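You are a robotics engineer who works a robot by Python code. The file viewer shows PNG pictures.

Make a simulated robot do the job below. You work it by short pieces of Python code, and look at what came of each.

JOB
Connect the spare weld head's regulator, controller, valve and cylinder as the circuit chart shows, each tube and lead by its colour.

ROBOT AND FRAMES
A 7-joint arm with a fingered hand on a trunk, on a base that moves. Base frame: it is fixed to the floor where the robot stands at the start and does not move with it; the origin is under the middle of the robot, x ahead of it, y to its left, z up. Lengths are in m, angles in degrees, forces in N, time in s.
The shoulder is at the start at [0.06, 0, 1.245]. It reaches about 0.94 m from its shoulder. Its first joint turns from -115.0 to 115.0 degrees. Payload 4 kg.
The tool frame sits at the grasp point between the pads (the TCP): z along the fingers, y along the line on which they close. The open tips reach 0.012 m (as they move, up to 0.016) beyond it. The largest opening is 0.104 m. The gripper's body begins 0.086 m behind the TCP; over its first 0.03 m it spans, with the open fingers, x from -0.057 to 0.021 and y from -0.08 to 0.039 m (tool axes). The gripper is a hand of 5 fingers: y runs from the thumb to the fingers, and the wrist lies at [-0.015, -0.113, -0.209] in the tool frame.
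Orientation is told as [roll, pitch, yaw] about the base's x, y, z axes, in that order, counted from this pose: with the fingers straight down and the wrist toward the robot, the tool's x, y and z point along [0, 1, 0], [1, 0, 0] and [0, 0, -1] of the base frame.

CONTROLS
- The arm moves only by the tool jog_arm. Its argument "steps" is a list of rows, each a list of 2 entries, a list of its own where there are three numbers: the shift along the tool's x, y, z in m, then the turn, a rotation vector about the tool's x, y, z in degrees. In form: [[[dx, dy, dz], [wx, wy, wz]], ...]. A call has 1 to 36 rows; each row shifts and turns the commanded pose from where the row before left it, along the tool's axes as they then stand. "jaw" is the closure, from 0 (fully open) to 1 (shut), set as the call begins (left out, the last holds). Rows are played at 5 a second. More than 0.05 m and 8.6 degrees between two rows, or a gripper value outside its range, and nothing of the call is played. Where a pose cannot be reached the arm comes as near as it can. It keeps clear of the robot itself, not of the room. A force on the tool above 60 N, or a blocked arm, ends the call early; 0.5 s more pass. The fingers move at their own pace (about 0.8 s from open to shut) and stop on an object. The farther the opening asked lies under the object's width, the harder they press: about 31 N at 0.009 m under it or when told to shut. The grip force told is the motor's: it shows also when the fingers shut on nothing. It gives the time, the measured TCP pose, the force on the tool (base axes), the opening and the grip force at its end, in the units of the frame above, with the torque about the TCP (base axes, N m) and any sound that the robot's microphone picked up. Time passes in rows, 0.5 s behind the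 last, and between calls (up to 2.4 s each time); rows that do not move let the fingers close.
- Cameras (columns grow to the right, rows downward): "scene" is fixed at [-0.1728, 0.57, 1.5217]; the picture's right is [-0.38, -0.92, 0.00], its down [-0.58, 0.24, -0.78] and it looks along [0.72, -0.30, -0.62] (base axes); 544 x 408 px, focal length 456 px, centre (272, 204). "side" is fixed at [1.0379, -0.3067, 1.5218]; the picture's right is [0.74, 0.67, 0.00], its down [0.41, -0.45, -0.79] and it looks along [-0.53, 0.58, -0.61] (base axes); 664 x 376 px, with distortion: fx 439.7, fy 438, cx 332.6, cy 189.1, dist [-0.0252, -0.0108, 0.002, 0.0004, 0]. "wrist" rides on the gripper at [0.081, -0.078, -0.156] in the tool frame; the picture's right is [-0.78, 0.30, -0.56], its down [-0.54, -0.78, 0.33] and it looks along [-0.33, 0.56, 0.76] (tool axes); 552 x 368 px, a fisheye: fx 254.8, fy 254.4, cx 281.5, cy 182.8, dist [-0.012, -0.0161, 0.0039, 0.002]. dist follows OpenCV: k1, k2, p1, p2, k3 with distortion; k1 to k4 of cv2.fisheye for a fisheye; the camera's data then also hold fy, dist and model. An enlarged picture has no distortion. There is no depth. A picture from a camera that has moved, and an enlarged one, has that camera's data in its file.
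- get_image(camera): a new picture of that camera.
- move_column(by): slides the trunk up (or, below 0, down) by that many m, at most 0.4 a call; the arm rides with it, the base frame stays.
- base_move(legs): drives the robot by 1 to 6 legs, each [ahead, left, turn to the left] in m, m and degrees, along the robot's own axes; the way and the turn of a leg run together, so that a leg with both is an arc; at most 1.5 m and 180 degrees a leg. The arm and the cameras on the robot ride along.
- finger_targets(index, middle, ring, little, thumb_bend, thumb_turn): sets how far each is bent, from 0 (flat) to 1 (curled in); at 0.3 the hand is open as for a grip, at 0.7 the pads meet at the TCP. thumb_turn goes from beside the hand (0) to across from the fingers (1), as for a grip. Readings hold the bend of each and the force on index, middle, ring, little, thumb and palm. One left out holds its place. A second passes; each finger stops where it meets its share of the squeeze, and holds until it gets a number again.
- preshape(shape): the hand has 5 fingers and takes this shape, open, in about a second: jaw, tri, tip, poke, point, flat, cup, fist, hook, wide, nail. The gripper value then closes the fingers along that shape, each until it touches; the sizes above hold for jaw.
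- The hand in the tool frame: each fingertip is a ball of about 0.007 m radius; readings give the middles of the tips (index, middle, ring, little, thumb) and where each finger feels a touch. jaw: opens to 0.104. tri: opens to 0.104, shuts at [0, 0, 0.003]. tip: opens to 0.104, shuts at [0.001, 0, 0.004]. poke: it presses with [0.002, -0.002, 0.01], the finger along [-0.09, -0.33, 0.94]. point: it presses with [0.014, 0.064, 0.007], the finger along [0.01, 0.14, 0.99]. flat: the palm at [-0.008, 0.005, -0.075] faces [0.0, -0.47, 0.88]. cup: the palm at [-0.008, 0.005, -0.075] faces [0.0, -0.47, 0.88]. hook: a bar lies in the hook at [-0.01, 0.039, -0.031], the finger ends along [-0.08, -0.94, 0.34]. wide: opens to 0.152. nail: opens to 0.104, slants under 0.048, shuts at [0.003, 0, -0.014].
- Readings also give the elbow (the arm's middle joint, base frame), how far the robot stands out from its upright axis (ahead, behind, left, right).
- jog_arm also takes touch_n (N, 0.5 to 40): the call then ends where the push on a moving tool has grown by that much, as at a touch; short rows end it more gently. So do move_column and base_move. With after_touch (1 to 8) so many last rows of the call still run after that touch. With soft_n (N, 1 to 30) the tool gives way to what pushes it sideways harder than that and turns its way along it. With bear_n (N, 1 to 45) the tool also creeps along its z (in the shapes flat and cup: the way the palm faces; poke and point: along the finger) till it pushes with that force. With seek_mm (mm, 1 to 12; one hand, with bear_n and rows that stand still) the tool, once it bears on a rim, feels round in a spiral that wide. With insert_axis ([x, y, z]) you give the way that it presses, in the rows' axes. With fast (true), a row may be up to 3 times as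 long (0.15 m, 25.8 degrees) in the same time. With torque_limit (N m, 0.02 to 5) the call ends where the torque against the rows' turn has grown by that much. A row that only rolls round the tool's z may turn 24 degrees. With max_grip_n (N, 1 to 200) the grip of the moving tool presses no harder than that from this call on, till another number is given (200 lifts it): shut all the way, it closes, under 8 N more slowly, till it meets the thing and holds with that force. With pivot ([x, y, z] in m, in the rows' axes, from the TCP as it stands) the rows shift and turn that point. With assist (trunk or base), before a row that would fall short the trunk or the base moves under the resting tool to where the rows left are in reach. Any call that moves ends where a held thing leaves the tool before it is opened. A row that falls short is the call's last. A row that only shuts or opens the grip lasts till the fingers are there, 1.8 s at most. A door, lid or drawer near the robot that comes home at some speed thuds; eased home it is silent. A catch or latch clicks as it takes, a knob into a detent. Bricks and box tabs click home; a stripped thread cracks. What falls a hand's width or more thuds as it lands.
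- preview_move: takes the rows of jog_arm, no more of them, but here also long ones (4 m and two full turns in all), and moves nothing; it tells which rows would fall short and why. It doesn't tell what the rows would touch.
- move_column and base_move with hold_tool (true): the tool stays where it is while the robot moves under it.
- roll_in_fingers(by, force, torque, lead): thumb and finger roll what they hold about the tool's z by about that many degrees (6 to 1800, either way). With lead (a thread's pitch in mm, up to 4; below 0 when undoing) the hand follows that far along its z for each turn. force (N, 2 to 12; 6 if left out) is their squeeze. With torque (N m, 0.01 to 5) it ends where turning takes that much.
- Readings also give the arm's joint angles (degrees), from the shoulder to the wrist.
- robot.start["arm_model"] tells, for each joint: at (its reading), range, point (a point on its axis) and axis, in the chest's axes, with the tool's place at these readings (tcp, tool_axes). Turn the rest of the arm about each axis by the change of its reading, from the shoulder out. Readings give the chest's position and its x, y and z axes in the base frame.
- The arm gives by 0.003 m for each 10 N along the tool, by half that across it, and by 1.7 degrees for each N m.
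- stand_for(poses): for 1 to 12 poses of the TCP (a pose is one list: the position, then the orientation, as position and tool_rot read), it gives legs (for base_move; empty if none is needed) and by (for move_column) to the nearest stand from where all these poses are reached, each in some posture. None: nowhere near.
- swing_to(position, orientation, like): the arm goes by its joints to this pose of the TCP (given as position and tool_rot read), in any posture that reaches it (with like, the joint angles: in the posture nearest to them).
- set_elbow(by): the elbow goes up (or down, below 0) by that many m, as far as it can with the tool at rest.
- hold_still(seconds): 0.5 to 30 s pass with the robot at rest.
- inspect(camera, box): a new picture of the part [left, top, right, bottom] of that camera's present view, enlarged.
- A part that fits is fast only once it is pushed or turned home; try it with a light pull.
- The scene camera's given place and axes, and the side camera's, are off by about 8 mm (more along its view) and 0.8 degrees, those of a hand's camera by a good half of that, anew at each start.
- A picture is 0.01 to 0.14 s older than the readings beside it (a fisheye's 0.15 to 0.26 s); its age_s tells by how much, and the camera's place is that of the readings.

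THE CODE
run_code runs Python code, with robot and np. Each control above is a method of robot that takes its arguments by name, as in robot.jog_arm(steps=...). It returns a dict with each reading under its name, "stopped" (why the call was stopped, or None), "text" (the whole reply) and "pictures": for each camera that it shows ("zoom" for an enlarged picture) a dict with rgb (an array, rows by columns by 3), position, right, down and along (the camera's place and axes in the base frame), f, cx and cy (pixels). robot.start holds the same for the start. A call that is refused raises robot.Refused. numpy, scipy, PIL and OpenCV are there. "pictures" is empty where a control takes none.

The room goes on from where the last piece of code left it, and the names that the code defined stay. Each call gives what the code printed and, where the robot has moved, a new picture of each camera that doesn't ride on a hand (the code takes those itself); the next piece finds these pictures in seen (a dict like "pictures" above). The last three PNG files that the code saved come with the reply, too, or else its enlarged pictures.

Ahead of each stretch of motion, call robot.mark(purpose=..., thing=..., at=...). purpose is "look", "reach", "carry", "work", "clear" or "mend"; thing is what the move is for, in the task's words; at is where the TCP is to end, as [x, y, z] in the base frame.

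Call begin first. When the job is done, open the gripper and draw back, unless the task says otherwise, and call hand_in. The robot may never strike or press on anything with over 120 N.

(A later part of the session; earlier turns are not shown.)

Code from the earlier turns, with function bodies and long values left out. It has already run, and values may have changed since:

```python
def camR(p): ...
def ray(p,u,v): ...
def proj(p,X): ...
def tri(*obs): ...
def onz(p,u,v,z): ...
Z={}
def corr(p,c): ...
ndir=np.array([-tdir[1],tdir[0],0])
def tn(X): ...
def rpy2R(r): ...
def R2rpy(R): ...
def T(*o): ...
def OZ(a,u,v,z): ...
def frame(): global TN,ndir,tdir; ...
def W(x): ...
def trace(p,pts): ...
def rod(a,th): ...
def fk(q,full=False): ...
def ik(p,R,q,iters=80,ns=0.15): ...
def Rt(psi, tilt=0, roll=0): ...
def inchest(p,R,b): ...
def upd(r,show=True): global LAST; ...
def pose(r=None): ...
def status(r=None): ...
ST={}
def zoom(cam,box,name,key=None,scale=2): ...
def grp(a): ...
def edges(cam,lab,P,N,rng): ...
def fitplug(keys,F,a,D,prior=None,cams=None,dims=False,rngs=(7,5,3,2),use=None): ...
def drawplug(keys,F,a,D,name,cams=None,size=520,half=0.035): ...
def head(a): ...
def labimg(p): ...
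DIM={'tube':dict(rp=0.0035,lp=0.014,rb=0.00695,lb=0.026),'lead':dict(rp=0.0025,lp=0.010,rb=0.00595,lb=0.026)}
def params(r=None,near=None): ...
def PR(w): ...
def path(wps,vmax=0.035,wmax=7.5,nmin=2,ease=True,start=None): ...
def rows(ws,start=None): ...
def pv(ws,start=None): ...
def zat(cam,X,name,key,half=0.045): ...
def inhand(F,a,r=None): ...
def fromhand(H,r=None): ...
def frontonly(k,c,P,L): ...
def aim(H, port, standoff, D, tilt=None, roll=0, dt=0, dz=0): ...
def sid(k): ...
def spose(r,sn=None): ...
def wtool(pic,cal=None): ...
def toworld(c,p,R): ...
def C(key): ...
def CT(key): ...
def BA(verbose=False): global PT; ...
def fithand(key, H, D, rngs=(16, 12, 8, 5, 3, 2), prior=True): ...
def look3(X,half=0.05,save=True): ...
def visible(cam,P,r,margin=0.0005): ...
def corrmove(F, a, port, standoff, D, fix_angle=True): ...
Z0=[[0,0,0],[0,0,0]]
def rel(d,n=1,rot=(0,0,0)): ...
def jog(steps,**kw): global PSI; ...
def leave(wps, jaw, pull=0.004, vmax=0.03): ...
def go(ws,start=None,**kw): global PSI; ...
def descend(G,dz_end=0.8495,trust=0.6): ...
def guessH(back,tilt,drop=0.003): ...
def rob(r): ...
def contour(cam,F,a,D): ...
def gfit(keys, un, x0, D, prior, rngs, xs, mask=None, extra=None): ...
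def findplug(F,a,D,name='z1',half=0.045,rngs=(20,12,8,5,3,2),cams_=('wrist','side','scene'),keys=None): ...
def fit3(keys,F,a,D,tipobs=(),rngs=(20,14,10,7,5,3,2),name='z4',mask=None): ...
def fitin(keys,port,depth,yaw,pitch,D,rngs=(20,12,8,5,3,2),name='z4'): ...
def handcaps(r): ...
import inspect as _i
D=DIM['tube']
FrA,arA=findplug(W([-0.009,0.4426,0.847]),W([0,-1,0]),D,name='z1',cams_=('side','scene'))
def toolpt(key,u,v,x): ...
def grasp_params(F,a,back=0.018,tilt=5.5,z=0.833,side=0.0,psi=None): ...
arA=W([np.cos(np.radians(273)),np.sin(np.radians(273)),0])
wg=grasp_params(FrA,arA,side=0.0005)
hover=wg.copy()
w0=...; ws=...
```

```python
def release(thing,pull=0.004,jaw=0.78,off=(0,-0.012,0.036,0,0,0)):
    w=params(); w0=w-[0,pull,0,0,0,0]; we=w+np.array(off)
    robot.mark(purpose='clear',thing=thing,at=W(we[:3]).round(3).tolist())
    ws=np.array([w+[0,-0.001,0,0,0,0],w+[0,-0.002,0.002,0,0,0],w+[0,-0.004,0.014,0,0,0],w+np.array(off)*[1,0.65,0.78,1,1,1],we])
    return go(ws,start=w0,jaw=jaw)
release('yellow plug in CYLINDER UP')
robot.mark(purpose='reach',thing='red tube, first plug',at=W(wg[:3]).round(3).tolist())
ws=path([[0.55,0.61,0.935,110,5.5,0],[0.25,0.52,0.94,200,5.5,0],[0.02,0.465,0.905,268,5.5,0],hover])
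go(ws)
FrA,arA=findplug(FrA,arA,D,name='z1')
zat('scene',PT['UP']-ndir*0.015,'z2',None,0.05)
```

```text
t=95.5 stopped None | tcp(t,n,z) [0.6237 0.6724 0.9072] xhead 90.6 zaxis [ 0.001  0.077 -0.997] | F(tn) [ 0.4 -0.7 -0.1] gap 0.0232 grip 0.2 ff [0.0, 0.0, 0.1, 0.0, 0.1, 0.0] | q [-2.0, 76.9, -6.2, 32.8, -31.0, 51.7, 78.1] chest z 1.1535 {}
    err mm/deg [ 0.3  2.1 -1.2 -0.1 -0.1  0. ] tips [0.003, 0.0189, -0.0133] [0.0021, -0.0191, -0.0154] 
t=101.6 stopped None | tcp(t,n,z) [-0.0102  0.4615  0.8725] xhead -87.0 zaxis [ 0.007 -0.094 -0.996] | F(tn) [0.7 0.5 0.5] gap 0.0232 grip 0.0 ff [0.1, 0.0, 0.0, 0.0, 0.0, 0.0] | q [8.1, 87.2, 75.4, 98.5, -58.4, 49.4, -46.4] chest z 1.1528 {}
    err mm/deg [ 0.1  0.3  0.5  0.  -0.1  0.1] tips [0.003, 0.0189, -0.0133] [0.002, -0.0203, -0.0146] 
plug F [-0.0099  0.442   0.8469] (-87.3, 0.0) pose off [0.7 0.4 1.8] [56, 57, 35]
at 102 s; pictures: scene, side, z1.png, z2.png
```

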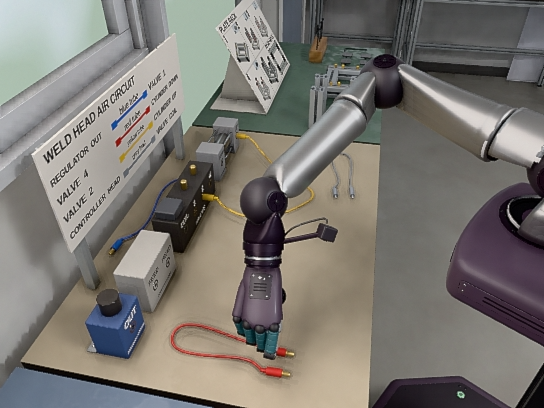

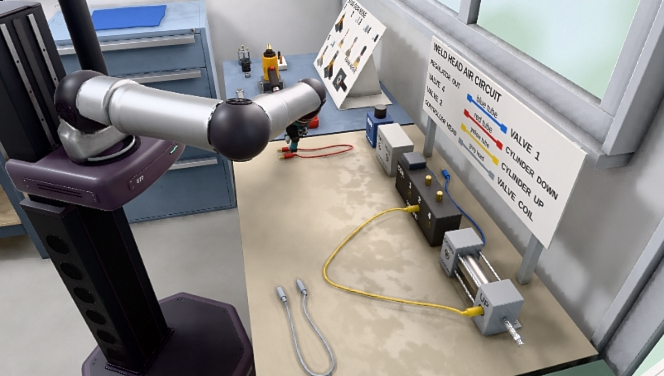

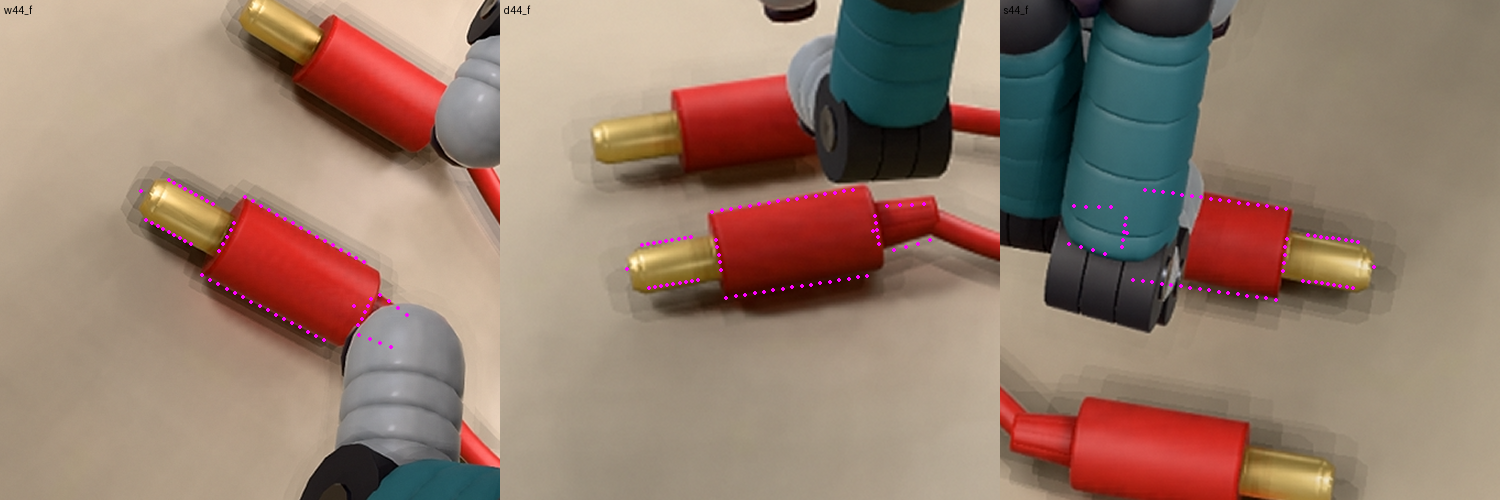

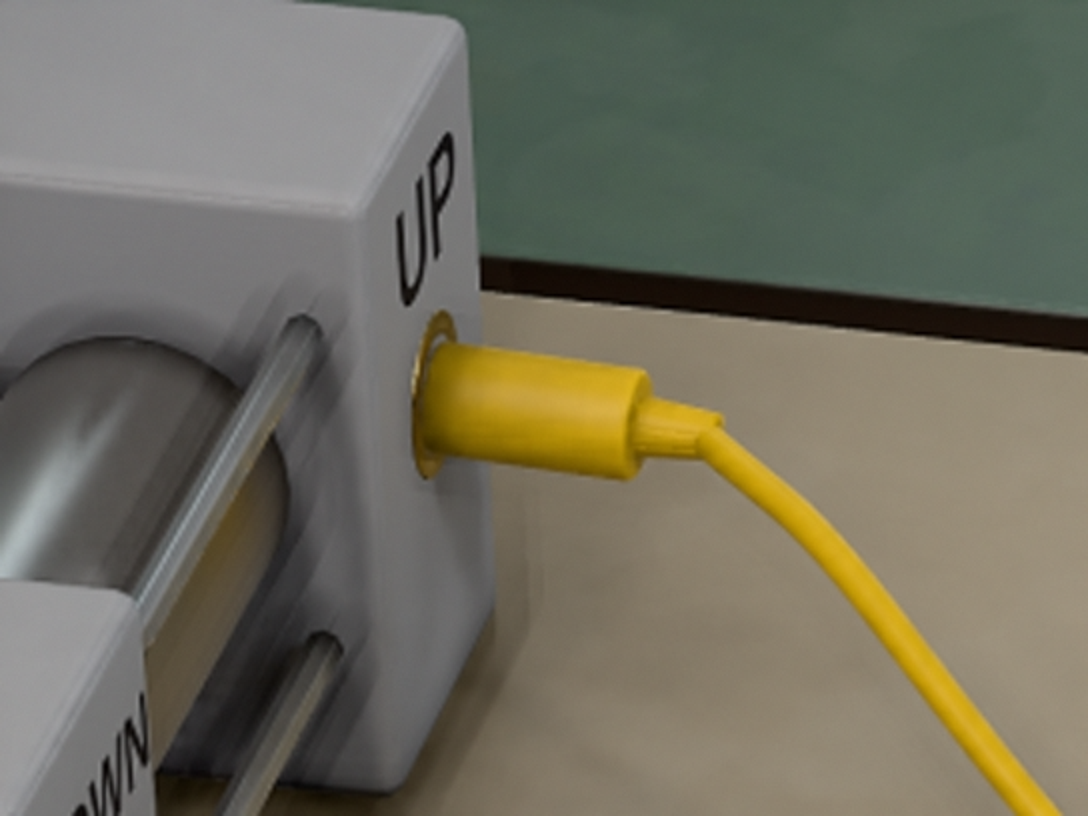

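```python
def nailpick(F,a,back=0.018,side=0.0005,grip=12,zend=0.8305,psi=None,tilt=5.5,off=(0,0)):
    wg=grasp_params(F,a,back,tilt,side=side,psi=psi); w=params(); wg[:2]-=off
    if wg[3]-w[3]>180: wg[3]-=360
    if wg[3]-w[3]<-180: wg[3]+=360
    zs=np.r_[np.linspace(w[2],0.838,5)[1:],0.835,0.8325,zend]; fr=[0.5,0.85,1,1,1,1,1]
    ws=np.array([w+(wg-w)*f for f in fr]); ws[:,2]=zs
    go(ws,touch_n=2.5)
    return wg
def pinch(grip=12):
    return jog([Z0]*4,jaw=1.0,max_grip_n=grip,bear_n=3)
wg=nailpick(FrA,arA,off=(0.0004,0.0002))
K=look3(FrA-arA*0.01,0.05)
```

```text
t=103.7 stopped stopped in row 5: the force on the tool changed by as much as was asked; the commanded pose now lies on the row's line, as far along as the tool got | tcp(t,n,z) [-0.0116  0.4621  0.8434] xhead -87.2 zaxis [ 0.005 -0.094 -0.996] | F(tn) [ 0.1 -0.1  1.4] gap 0.0225 grip 0.1 ff [1.9, 0.0, 0.0, 0.0, 0.0, 0.0] | q [7.6, 90.6, 73.2, 97.2, -61.1, 47.7, -47.5] chest z 1.1546 {}
    err mm/deg [-0.9  1.  12.9  0.1 -0.1  0. ] tips [0.003, 0.0189, -0.0133] [0.002, -0.019, -0.0145] [[-0.0007, 0.0364, -0.0126], None, None, None, None]
at 104 s; pictures: scene, side, z1.png, z2.png, z3.png
```

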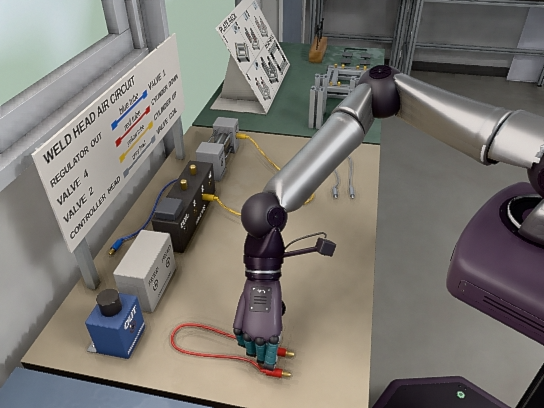

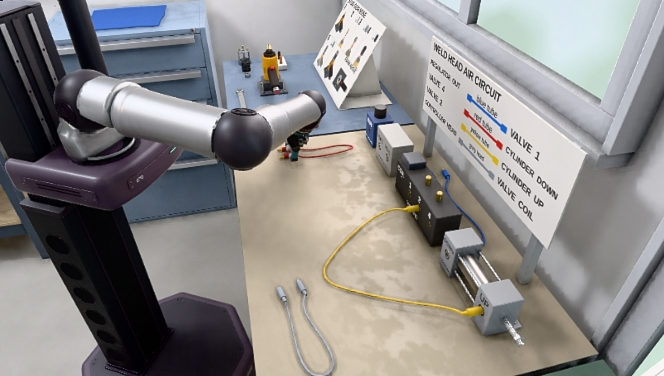

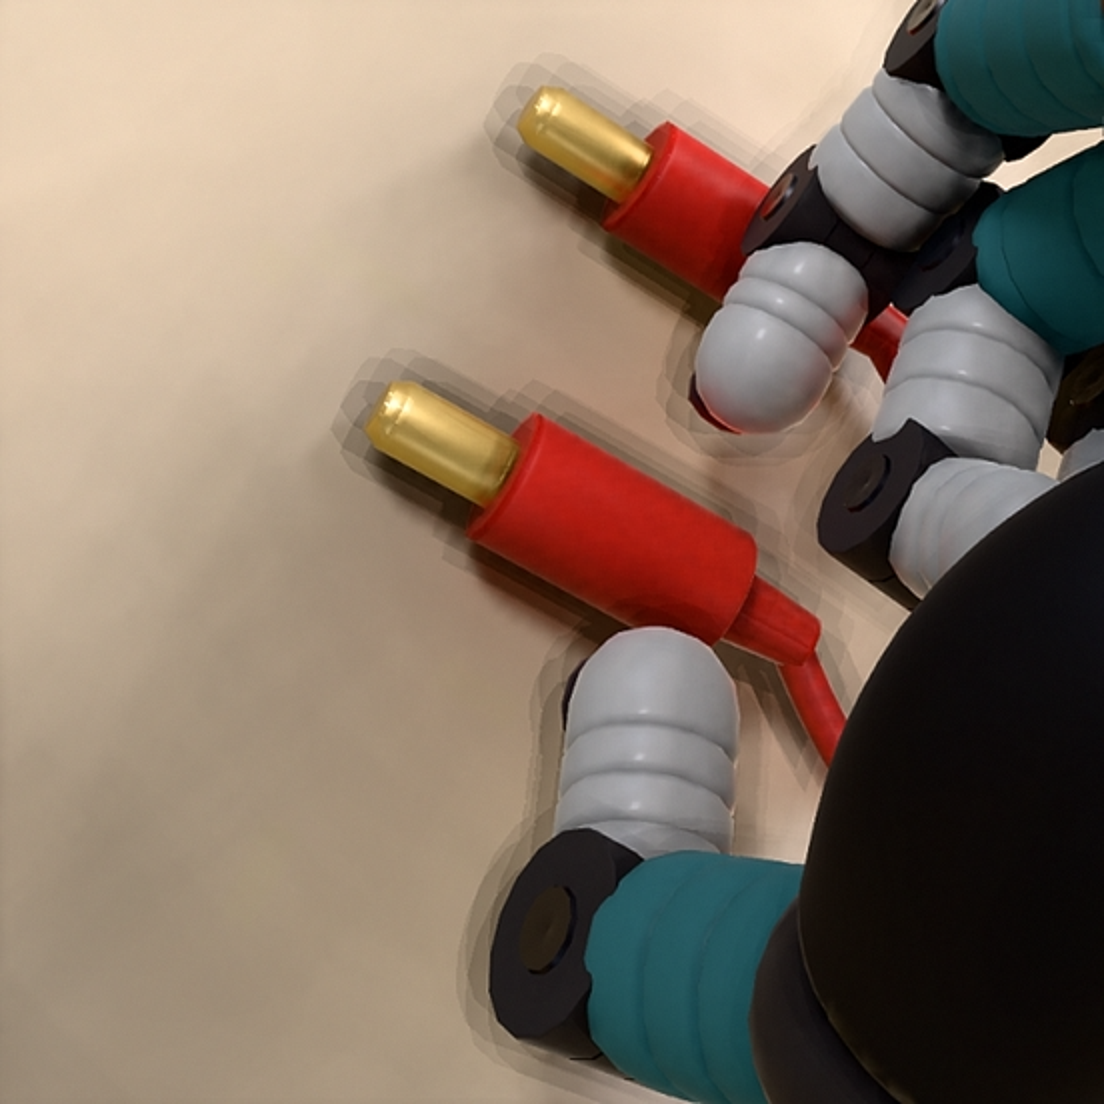

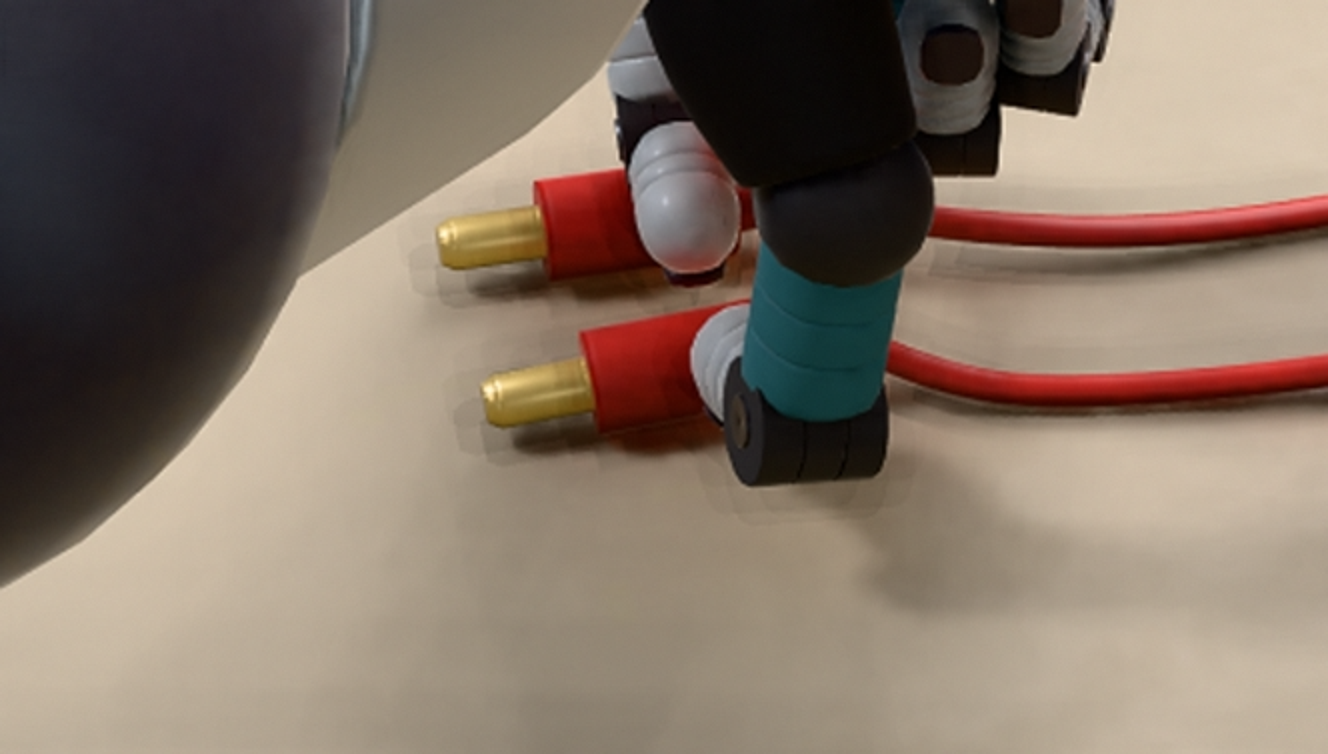

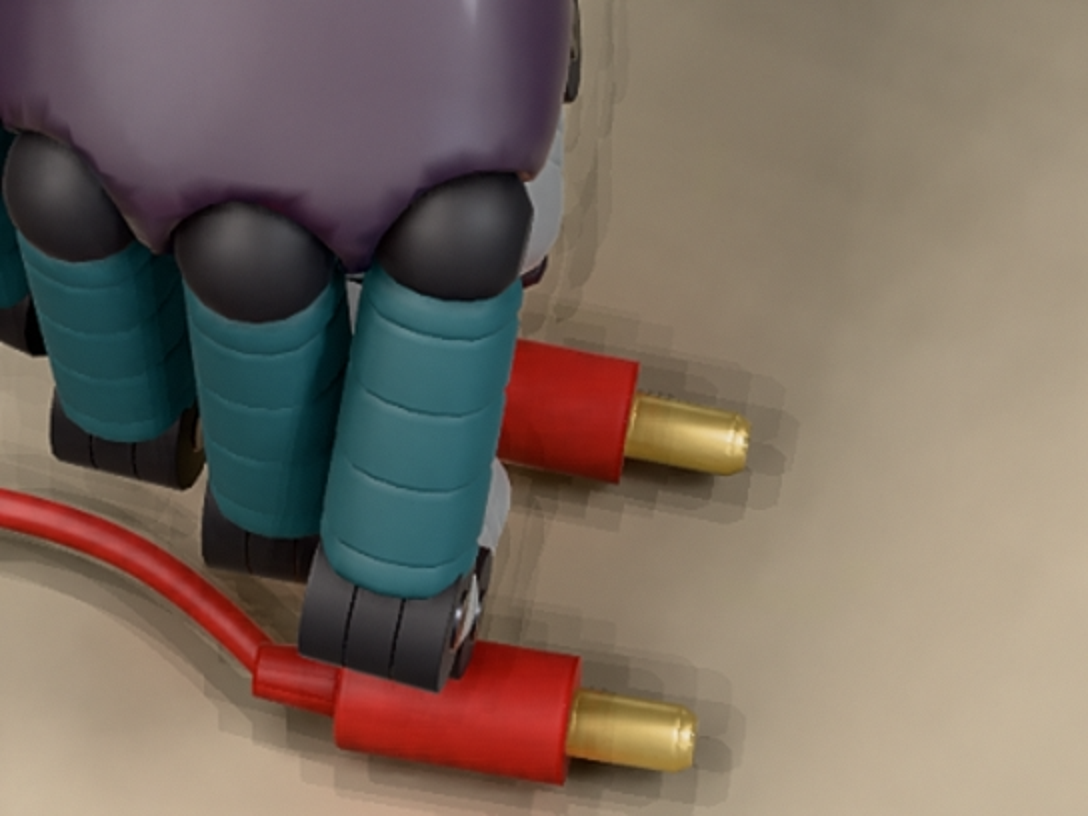

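```python
pts=np.array([(0,0),(0.002,0.001),(0.006,0.0003),(0.0095,-0.002),(0.012,-0.005),(0.014,-0.008),(0.015,-0.0105),(0.0155,-0.013)])
st=[]
for d in np.diff(pts,axis=0): st+=rel([d[0],0,d[1]])
r=jog(st,touch_n=2.5)
K=look3(FrA-arA*0.01,0.05)
```

```text
t=105.9 stopped stopped in row 7: the force on the tool changed by as much as was asked; the commanded pose now lies on the row's line, as far along as the tool got | tcp(t,n,z) [0.004  0.4617 0.8341] xhead -87.6 zaxis [ 0.004 -0.096 -0.995] | F(tn) [0.7 0.6 0.5] gap 0.0222 grip 0.0 ff [0.3, 0.0, 0.0, 0.0, 0.1, 0.1] | q [9.6, 91.2, 72.1, 97.4, -61.0, 47.4, -49.2] chest z 1.1546 {}
    tips [0.003, 0.0189, -0.0133] [0.002, -0.019, -0.0145] ['touch: [[0.0022, 0.0177, -0.0069], -, -, -, -]']
at 106 s; pictures: scene, side, z1.png, z2.png, z3.png
```

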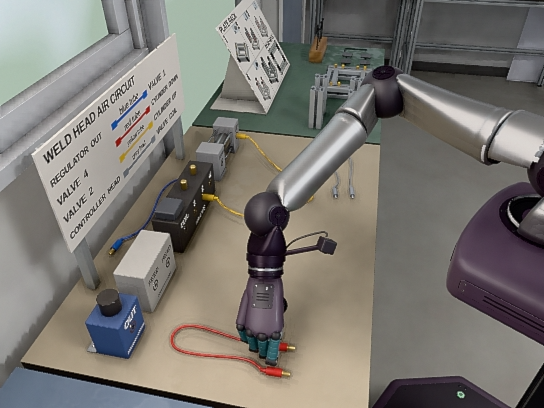

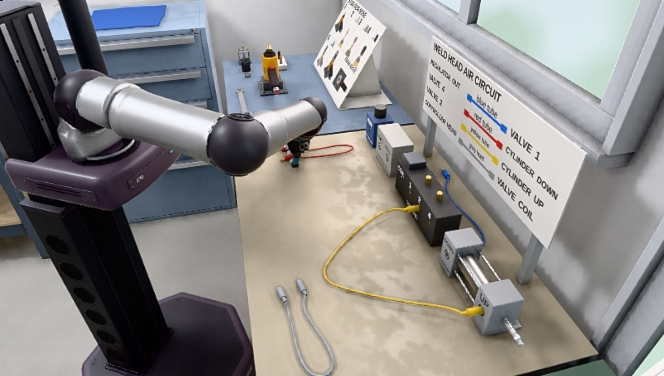

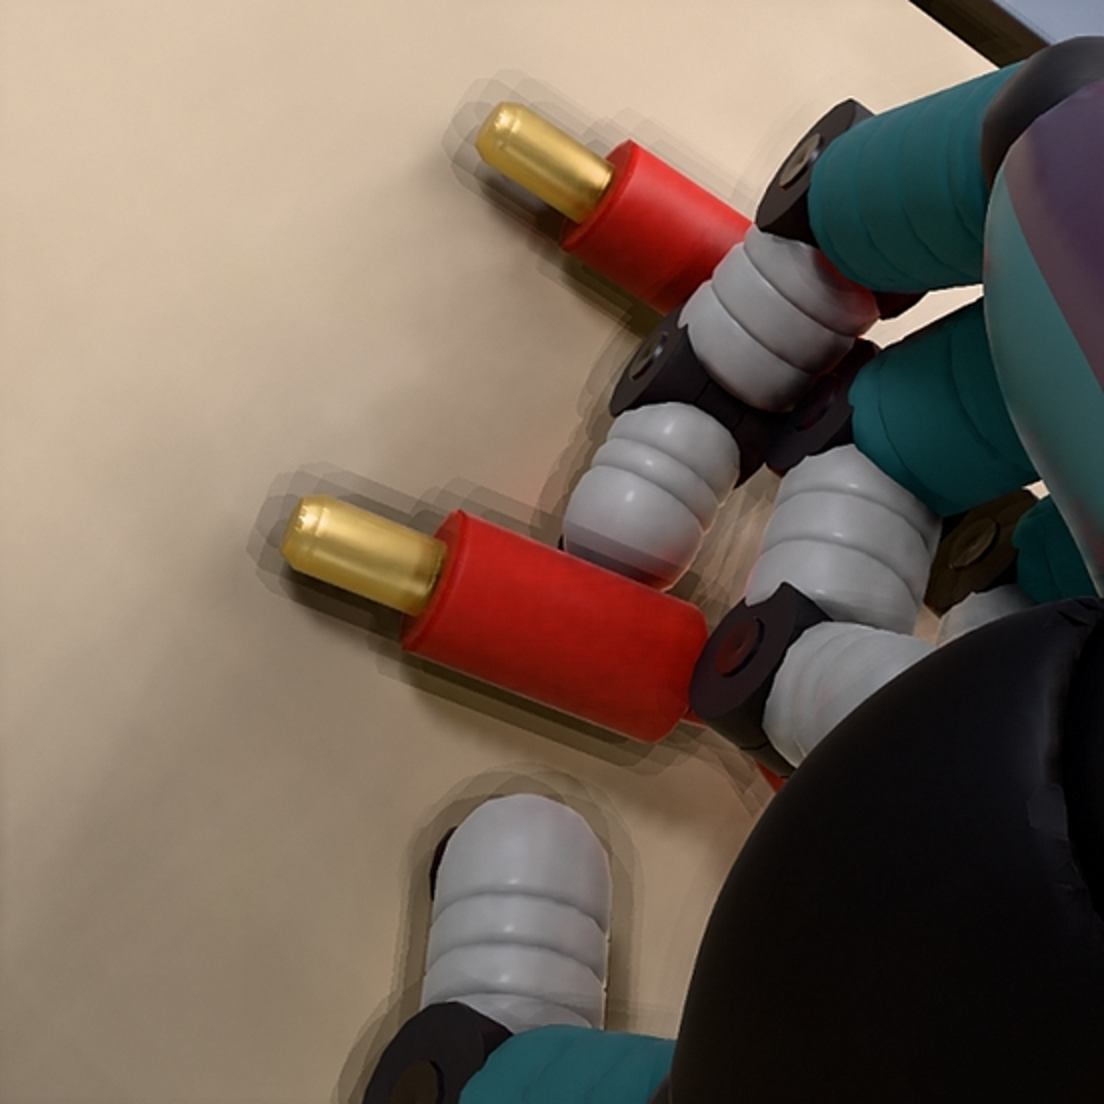

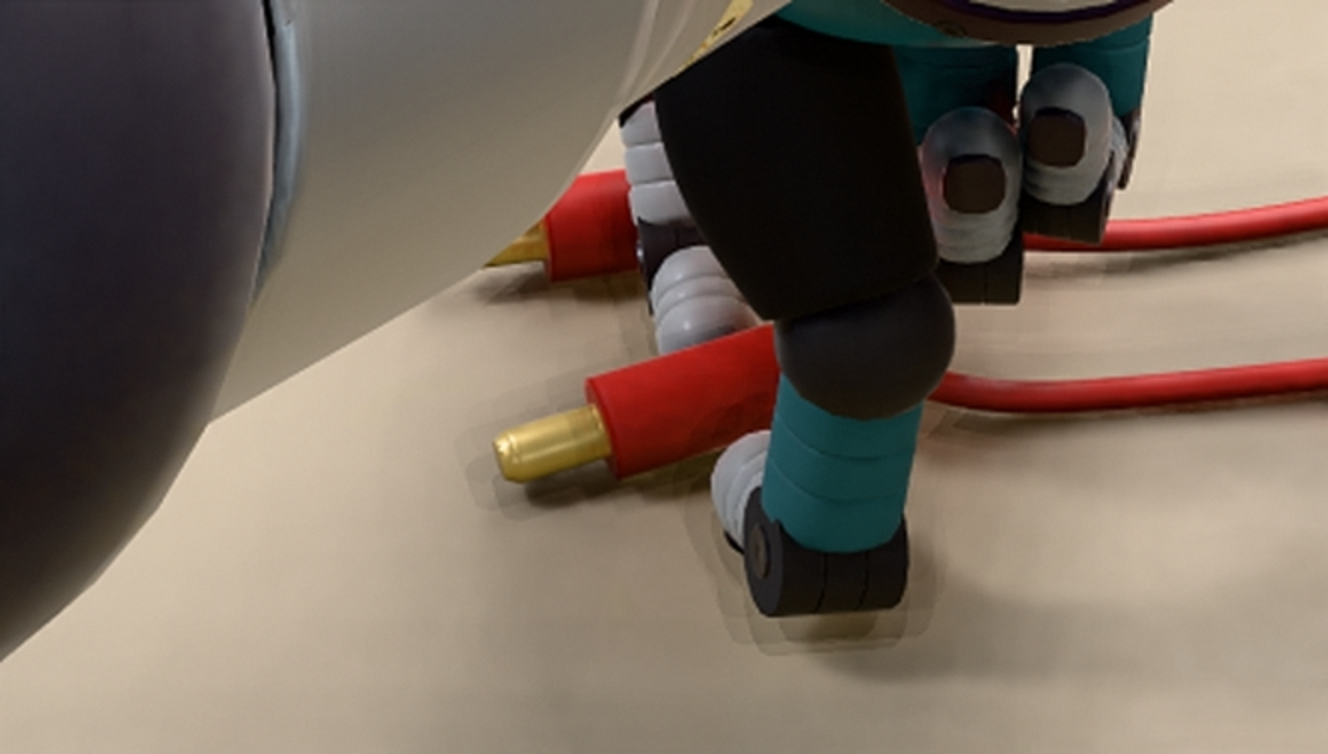

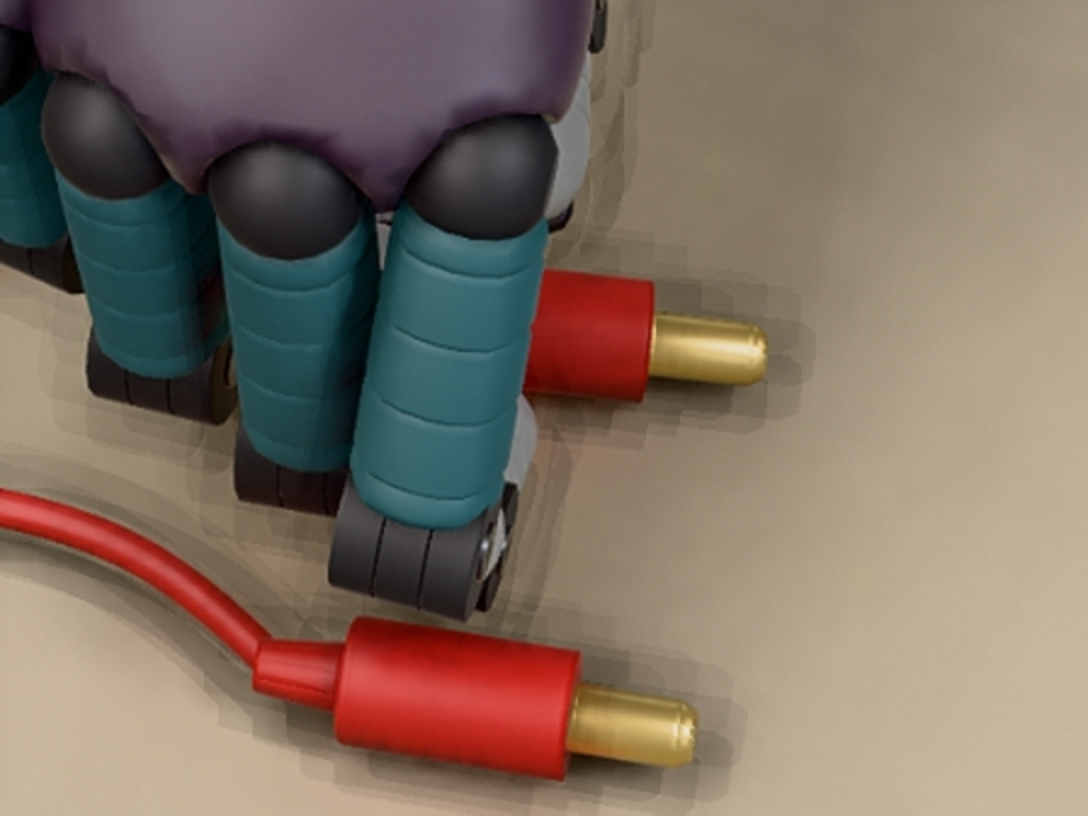

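```python
a0=W([np.cos(np.radians(281)),np.sin(np.radians(281)),0])
FrA,arA=findplug(W([0.002,0.4425,0.847]),a0,D,name='z1',keys=K)
print(grasp_params(FrA,arA,side=-0.001),params())
```

```text
plug F [0.0019 0.4417 0.8469] (-78.9, 0.0) pose off [ 0.3 -0.   0.1] [53, 41, 21]
[ -0.0028   0.4604   0.833  281.1      5.5      0.    ] [  0.004    0.4617   0.8341 272.4252   5.5      0.    ]
at 106 s; pictures: z1.png
```

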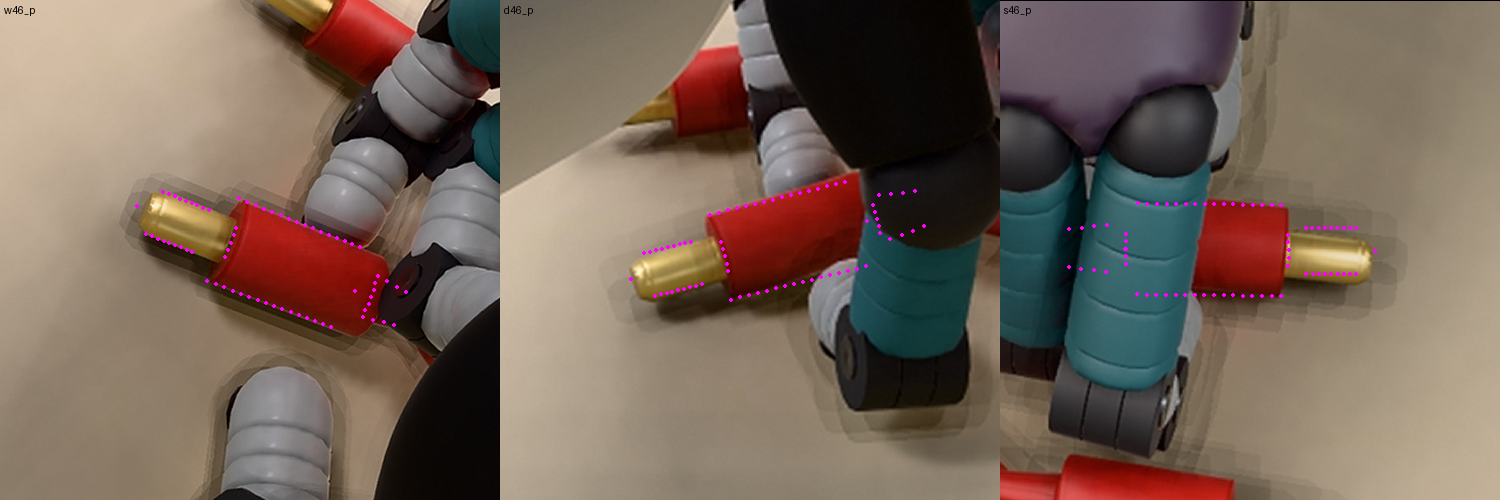

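```python
w=params(); w1=grasp_params(FrA,arA,back=0.018,side=0.0045,psi=283.5); w1[2]=w[2]+0.0002; print(w,w1)
go(np.array([w+(w1-w)*0.5,w1]))
pinch()
robot.mark(purpose='carry',thing='red tube plug to VALVE 4',at=W([0.388,0.65,0.872]).round(3).tolist())
jog(rel([0,0,0.006])+rel([0,0,0.02],2))
H=guessH(0.018,5.5,0); F,a=fromhand(H)
K=look3(F-a*0.01,0.05,save=False); F,a,H=fit3(K,F,a,D)
```

```text
[  0.004    0.4617   0.8341 272.4252   5.5      0.    ] [  0.0025   0.4617   0.8343 283.5      5.5      0.    ]
t=106.8 stopped None | tcp(t,n,z) [0.0025 0.4595 0.834 ] xhead -76.4 zaxis [ 0.023 -0.093 -0.995] | F(tn) [ 0.4  0.4 -0.3] gap 0.0222 grip 0.0 ff [0.1, 0.0, 0.0, 0.1, 0.1, 0.0] | q [6.8, 93.0, 74.2, 92.7, -57.7, 56.0, -60.8] chest z 1.1546 {}
    err mm/deg [ 0.  -2.1 -0.3  0.1  0.  -0. ] tips [0.0035, 0.0191, -0.013] [0.002, -0.019, -0.0145] 
t=109.5 stopped None | tcp(t,n,z) [0.0034 0.4617 0.8321] xhead -76.5 zaxis [ 0.021 -0.094 -0.995] | F(tn) [-0.7 -0.2  2.8] gap 0.0084 grip 11.2 ff [13.5, 0.0, 0.0, 0.0, 10.5, 0.0] | q [6.8, 93.2, 74.0, 92.6, -57.6, 55.9, -61.0] chest z 1.1546 {}
    tips [0.0043, 0.0099, -0.0138] [0.0028, -0.0137, -0.0156] ['mean force: [0.32, 1.22, 3.49]', 'touch: [[0.0055, 0.0073, -0.0134], -, -, -, [0.0037, -0.0077, -0.0164]]']
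t=110.6 stopped None | tcp(t,n,z) [0.0019 0.4611 0.8575] xhead -76.4 zaxis [ 0.023 -0.093 -0.995] | F(tn) [-0.4 -0.1  0. ] gap 0.008 grip 11.6 ff [10.2, 0.0, 0.1, 0.0, 10.0, 0.0] | q [7.2, 90.5, 75.7, 93.8, -55.8, 57.1, -59.8] chest z 1.1546 {}
    tips [0.0043, 0.0099, -0.0138] [0.0028, -0.0137, -0.0156] ['touch: [[0.0036, 0.0063, -0.0141], -, -, -, [0.0031, -0.0078, -0.0167]]']
F [0.0079 0.4421 0.8724] tip [0.0114 0.4287 0.8708] head/pitch (-75.2, -6.5) | pose off [ 0.  -0.2 -0.7] | H [ 0.021  -0.0014 -0.0136] [ 0.978  -0.0206  0.2076] grip at 0.0173 off [-0.0005 -0.0004  0.0025] [50, 44, 23]
at 111 s; pictures: scene, side, z4.png
```

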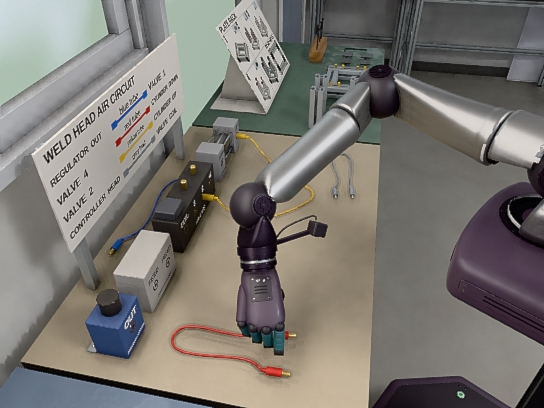

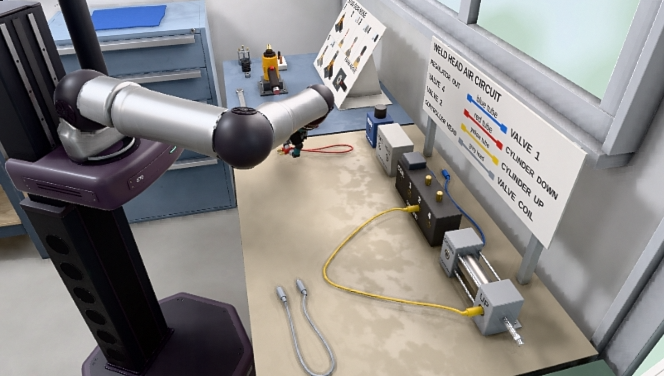

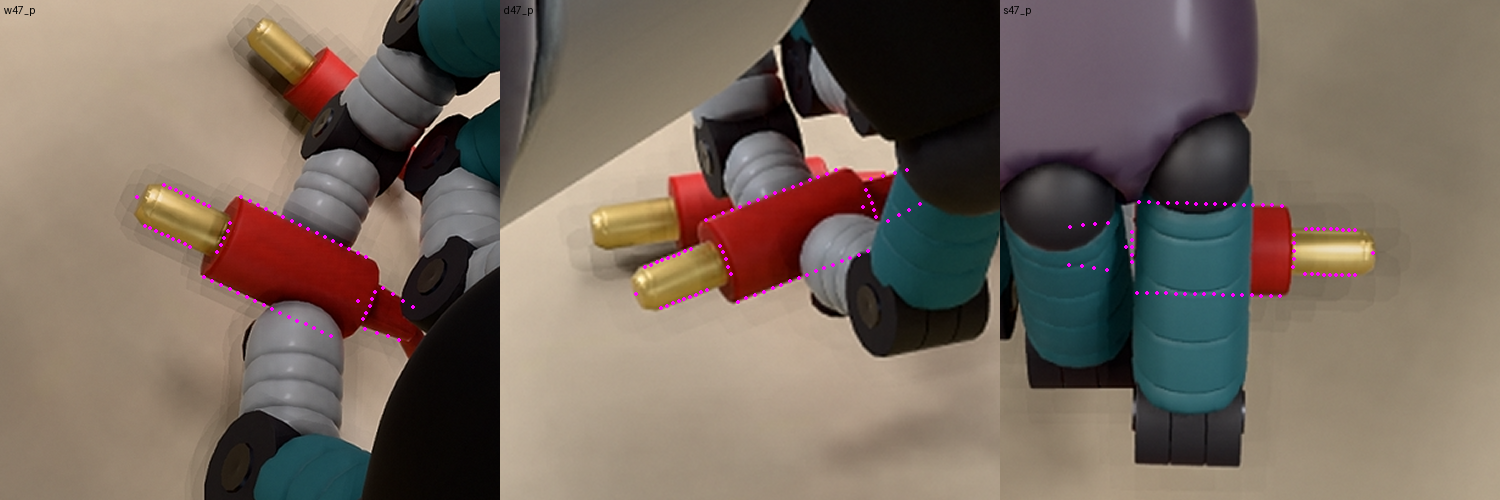

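```python
wa=aim(H,'V4',0.012,D); print(wa)
ws=path([[0.05,0.475,0.93,245,7,0],[0.19,0.525,0.96,165,9,0],[0.335,0.585,0.925,103,11,0],[wa[0]-0.003,wa[1]-0.022,wa[2]+0.008,wa[3]+1,wa[4],0],wa],vmax=0.03)
print(len(ws)); r=robot.preview_move(steps=rows(ws)); print(r['text'].split('\n')[0])
if 'every row' in r['text']:
    go(ws)
    F,a=fromhand(H); K=look3(PT['V4']-ndir*0.022,0.05,save=True); F,a,H=fit3(K,F,a,D)
```

```text
[ 0.3884  0.6564  0.8674 88.8175 11.9819  0.    ]
30
every row is in reach
t=117.1 stopped None | tcp(t,n,z) [0.3899 0.6551 0.8655] xhead 89.1 zaxis [ 0.001  0.208 -0.978] | F(tn) [0.5 0.7 0.3] gap 0.0078 grip 12.1 ff [10.2, 0.1, 0.1, 0.1, 10.0, 0.0] | q [-47.3, 73.5, -49.1, 74.5, 17.3, 31.1, 84.0] chest z 1.1549 {}
    err mm/deg [ 1.5 -1.4 -1.9  0.3  0.   0.1] tips [0.0037, 0.0091, -0.0148] [0.0035, -0.0132, -0.0158] [[0.0035, 0.0043, -0.0156], None, None, None, [0.0032, -0.009, -0.016]]
F [0.3889 0.6735 0.881 ] tip [0.3896 0.6875 0.8806] head/pitch (87.3, -1.5) | pose off [-0.4  1.5  0.1] | H [ 0.0198 -0.0009 -0.0115] [0.972  0.0327 0.2327] grip at 0.0167 off [-0.     -0.0001  0.0001] [47, 0, 26]
at 117 s; pictures: scene, side, z2.png, z3.png, z4.png
```

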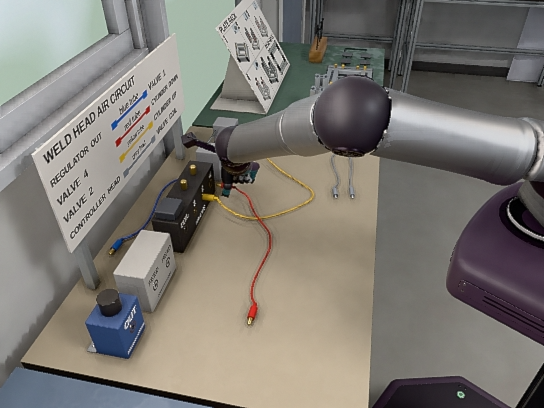

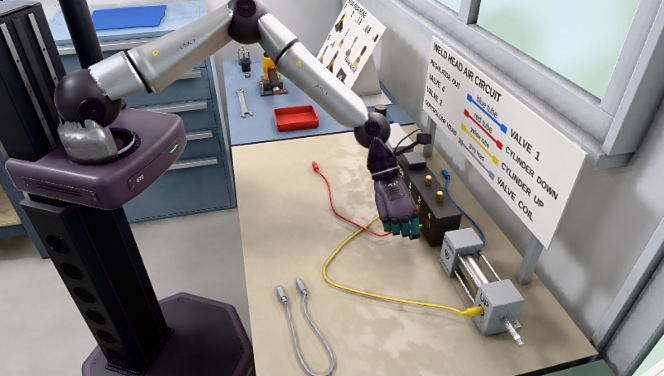

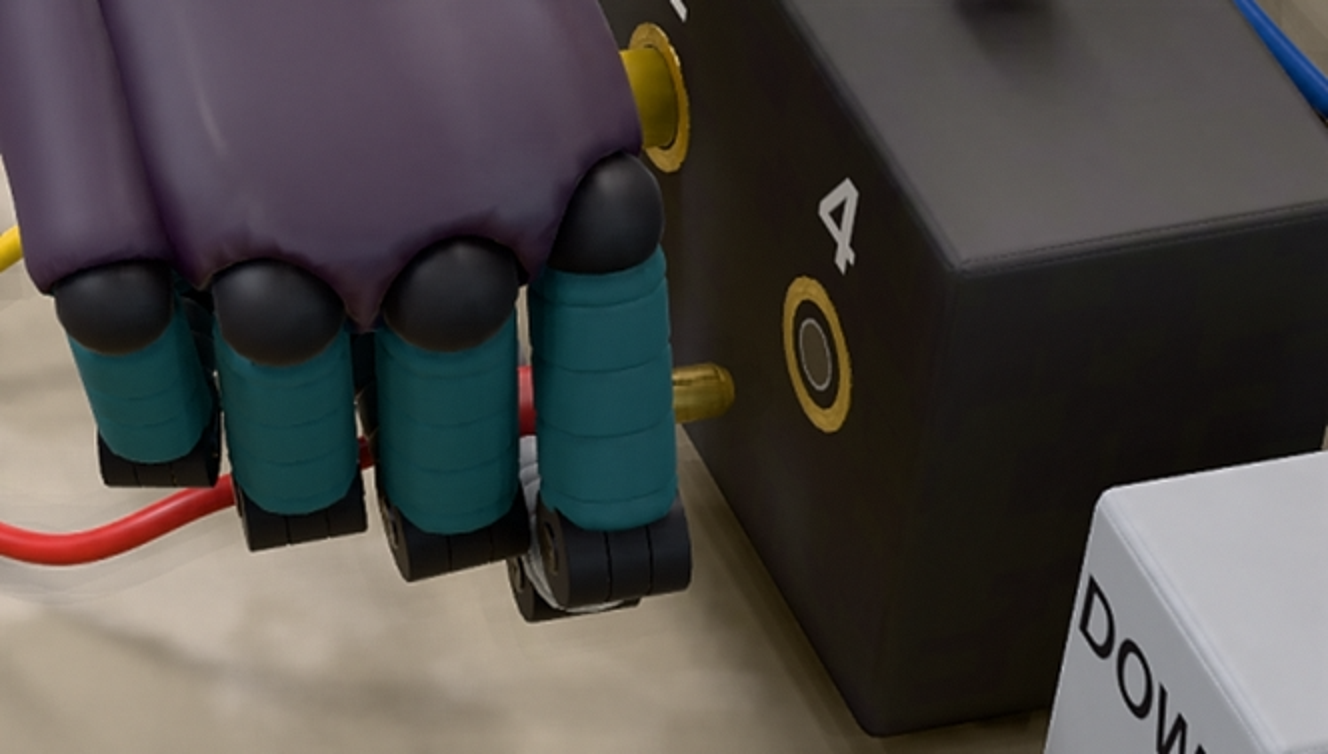

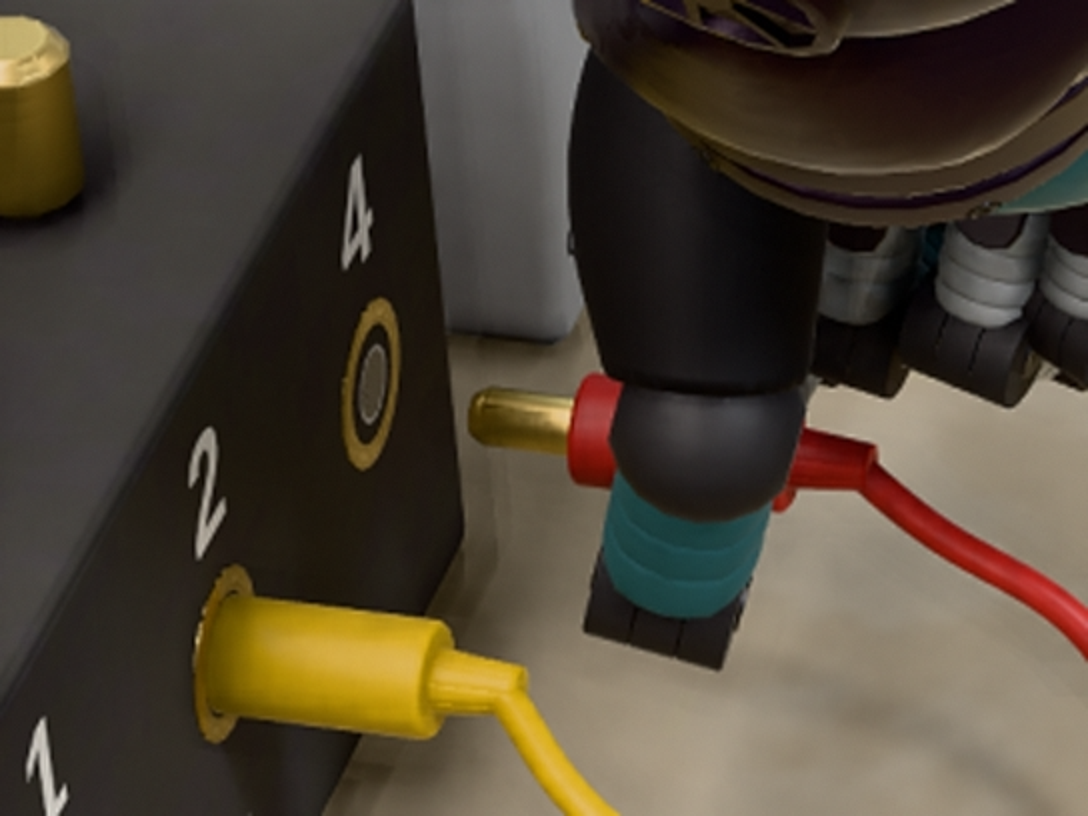

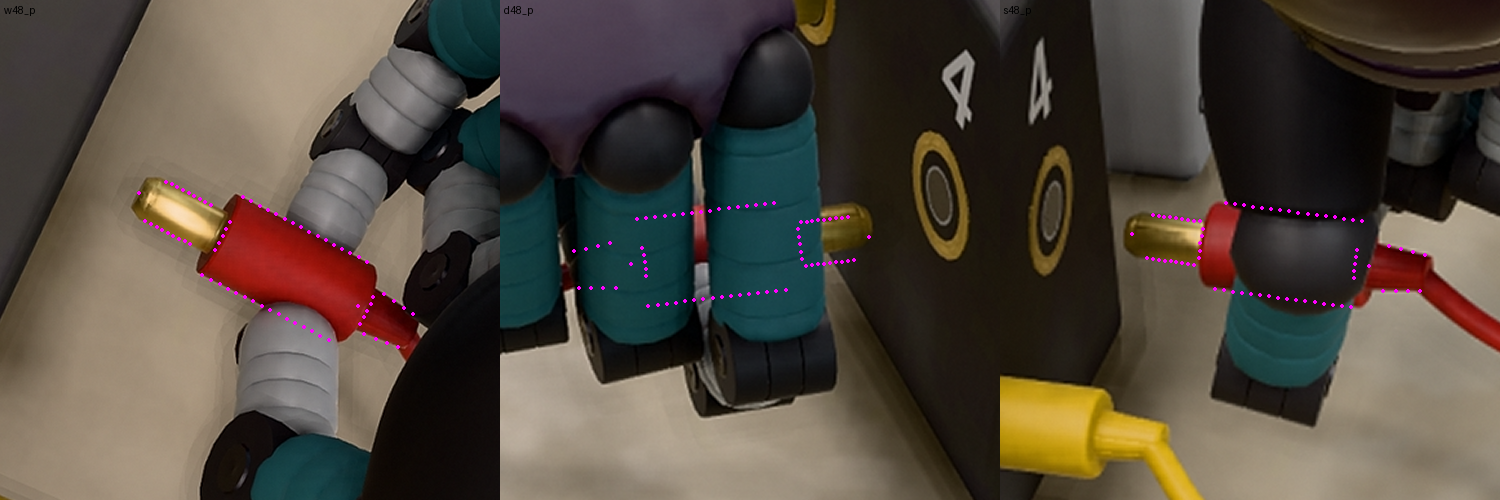

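```python
X,res=tri((C(K[1]),727/2,388/2),(C(K[2]),480/2,416/2)); print(tn(X),res)
Xp,res=tri((C(K[1]),816/2,354/2),(C(K[2]),372/2,384/2)); print('port',tn(Xp),res,tn(PT['V4']))
F,a,H=fit3(K,X-a*0.013,a,D,tipobs=[(1,727,388),(2,480,416)],rngs=(10,7,5,3,2))
print(corrmove(F,a,'V4',0.004,D),params())
```

```text
[0.388  0.6872 0.8819] [0.0004, 0.0004]
port [0.3874 0.7    0.885 ] [0.0, 0.0] [0.3874 0.7002 0.8851]
F [0.3873 0.6732 0.8822] tip [0.388  0.6872 0.8819] head/pitch (87.4, -1.2) | pose off [-1.5  0.9  0.4] | H [ 0.0202 -0.0013 -0.0124] [0.9731 0.0306 0.2282] grip at 0.0169 off [-0.0002  0.0003  0.0009] [43, 0, 23]
[ 0.3908  0.6644  0.868  91.7559 13.198   0.0908] [ 0.3899  0.6551  0.8655 89.1252 12.      0.1   ]
at 117 s; pictures: z4.png
```

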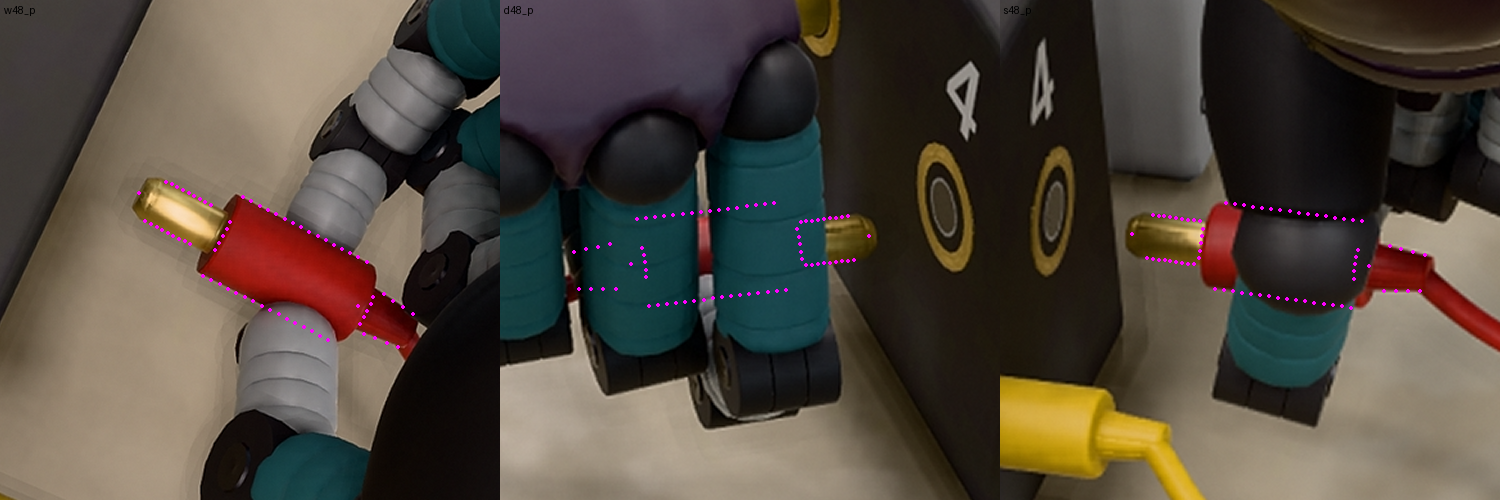

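```python
def approach(port,D,standoff=0.003):
    w1=corrmove(F,a,port,standoff,D); w0=params()
    return go(np.array([w0+(w1-w0)*np.array([s2,s,s2,s2,s2,s2]) for s,s2 in ((0.3,0.5),(0.7,0.9),(1,1))]))
approach('V4',D)
F,a=fromhand(H); K=look3(PT['V4']-ndir*0.015,0.04); F,a,H=fit3(K,F,a,D,rngs=(10,7,5,3,2),mask=lambda k,P:P@ndir<PT['V4']@ndir-(0.012 if k[0]=='w' else 0.001))
```

```text
t=118.3 stopped None | tcp(t,n,z) [0.3903 0.6663 0.8681] xhead 91.7 zaxis [-0.012  0.228 -0.974] | F(tn) [-0.3 -1.1 -0.7] gap 0.0076 grip 12.0 ff [10.6, 0.0, 0.0, 0.0, 10.4, 0.1] | q [-46.2, 73.0, -48.0, 73.8, 17.1, 29.1, 81.9] chest z 1.1549 {}
    err mm/deg [-0.4  0.8  0.1 -0.   0.   0.2] tips [0.0049, 0.0083, -0.0141] [0.0022, -0.0131, -0.015] [[0.0047, 0.0047, -0.0153], None, None, None, [0.003, -0.008, -0.0163]]
F [0.3883 0.6847 0.8844] tip [0.3875 0.6986 0.8848] head/pitch (93.1, 1.5) | pose off [-0.4  1.5  0.4] | H [ 0.0201 -0.0013 -0.0116] [ 0.9789 -0.0242  0.203 ] grip at 0.0168 off [-0.0001 -0.001   0.0005] [30, 0, 29]
at 118 s; pictures: scene, side, z2.png, z3.png, z4.png
```

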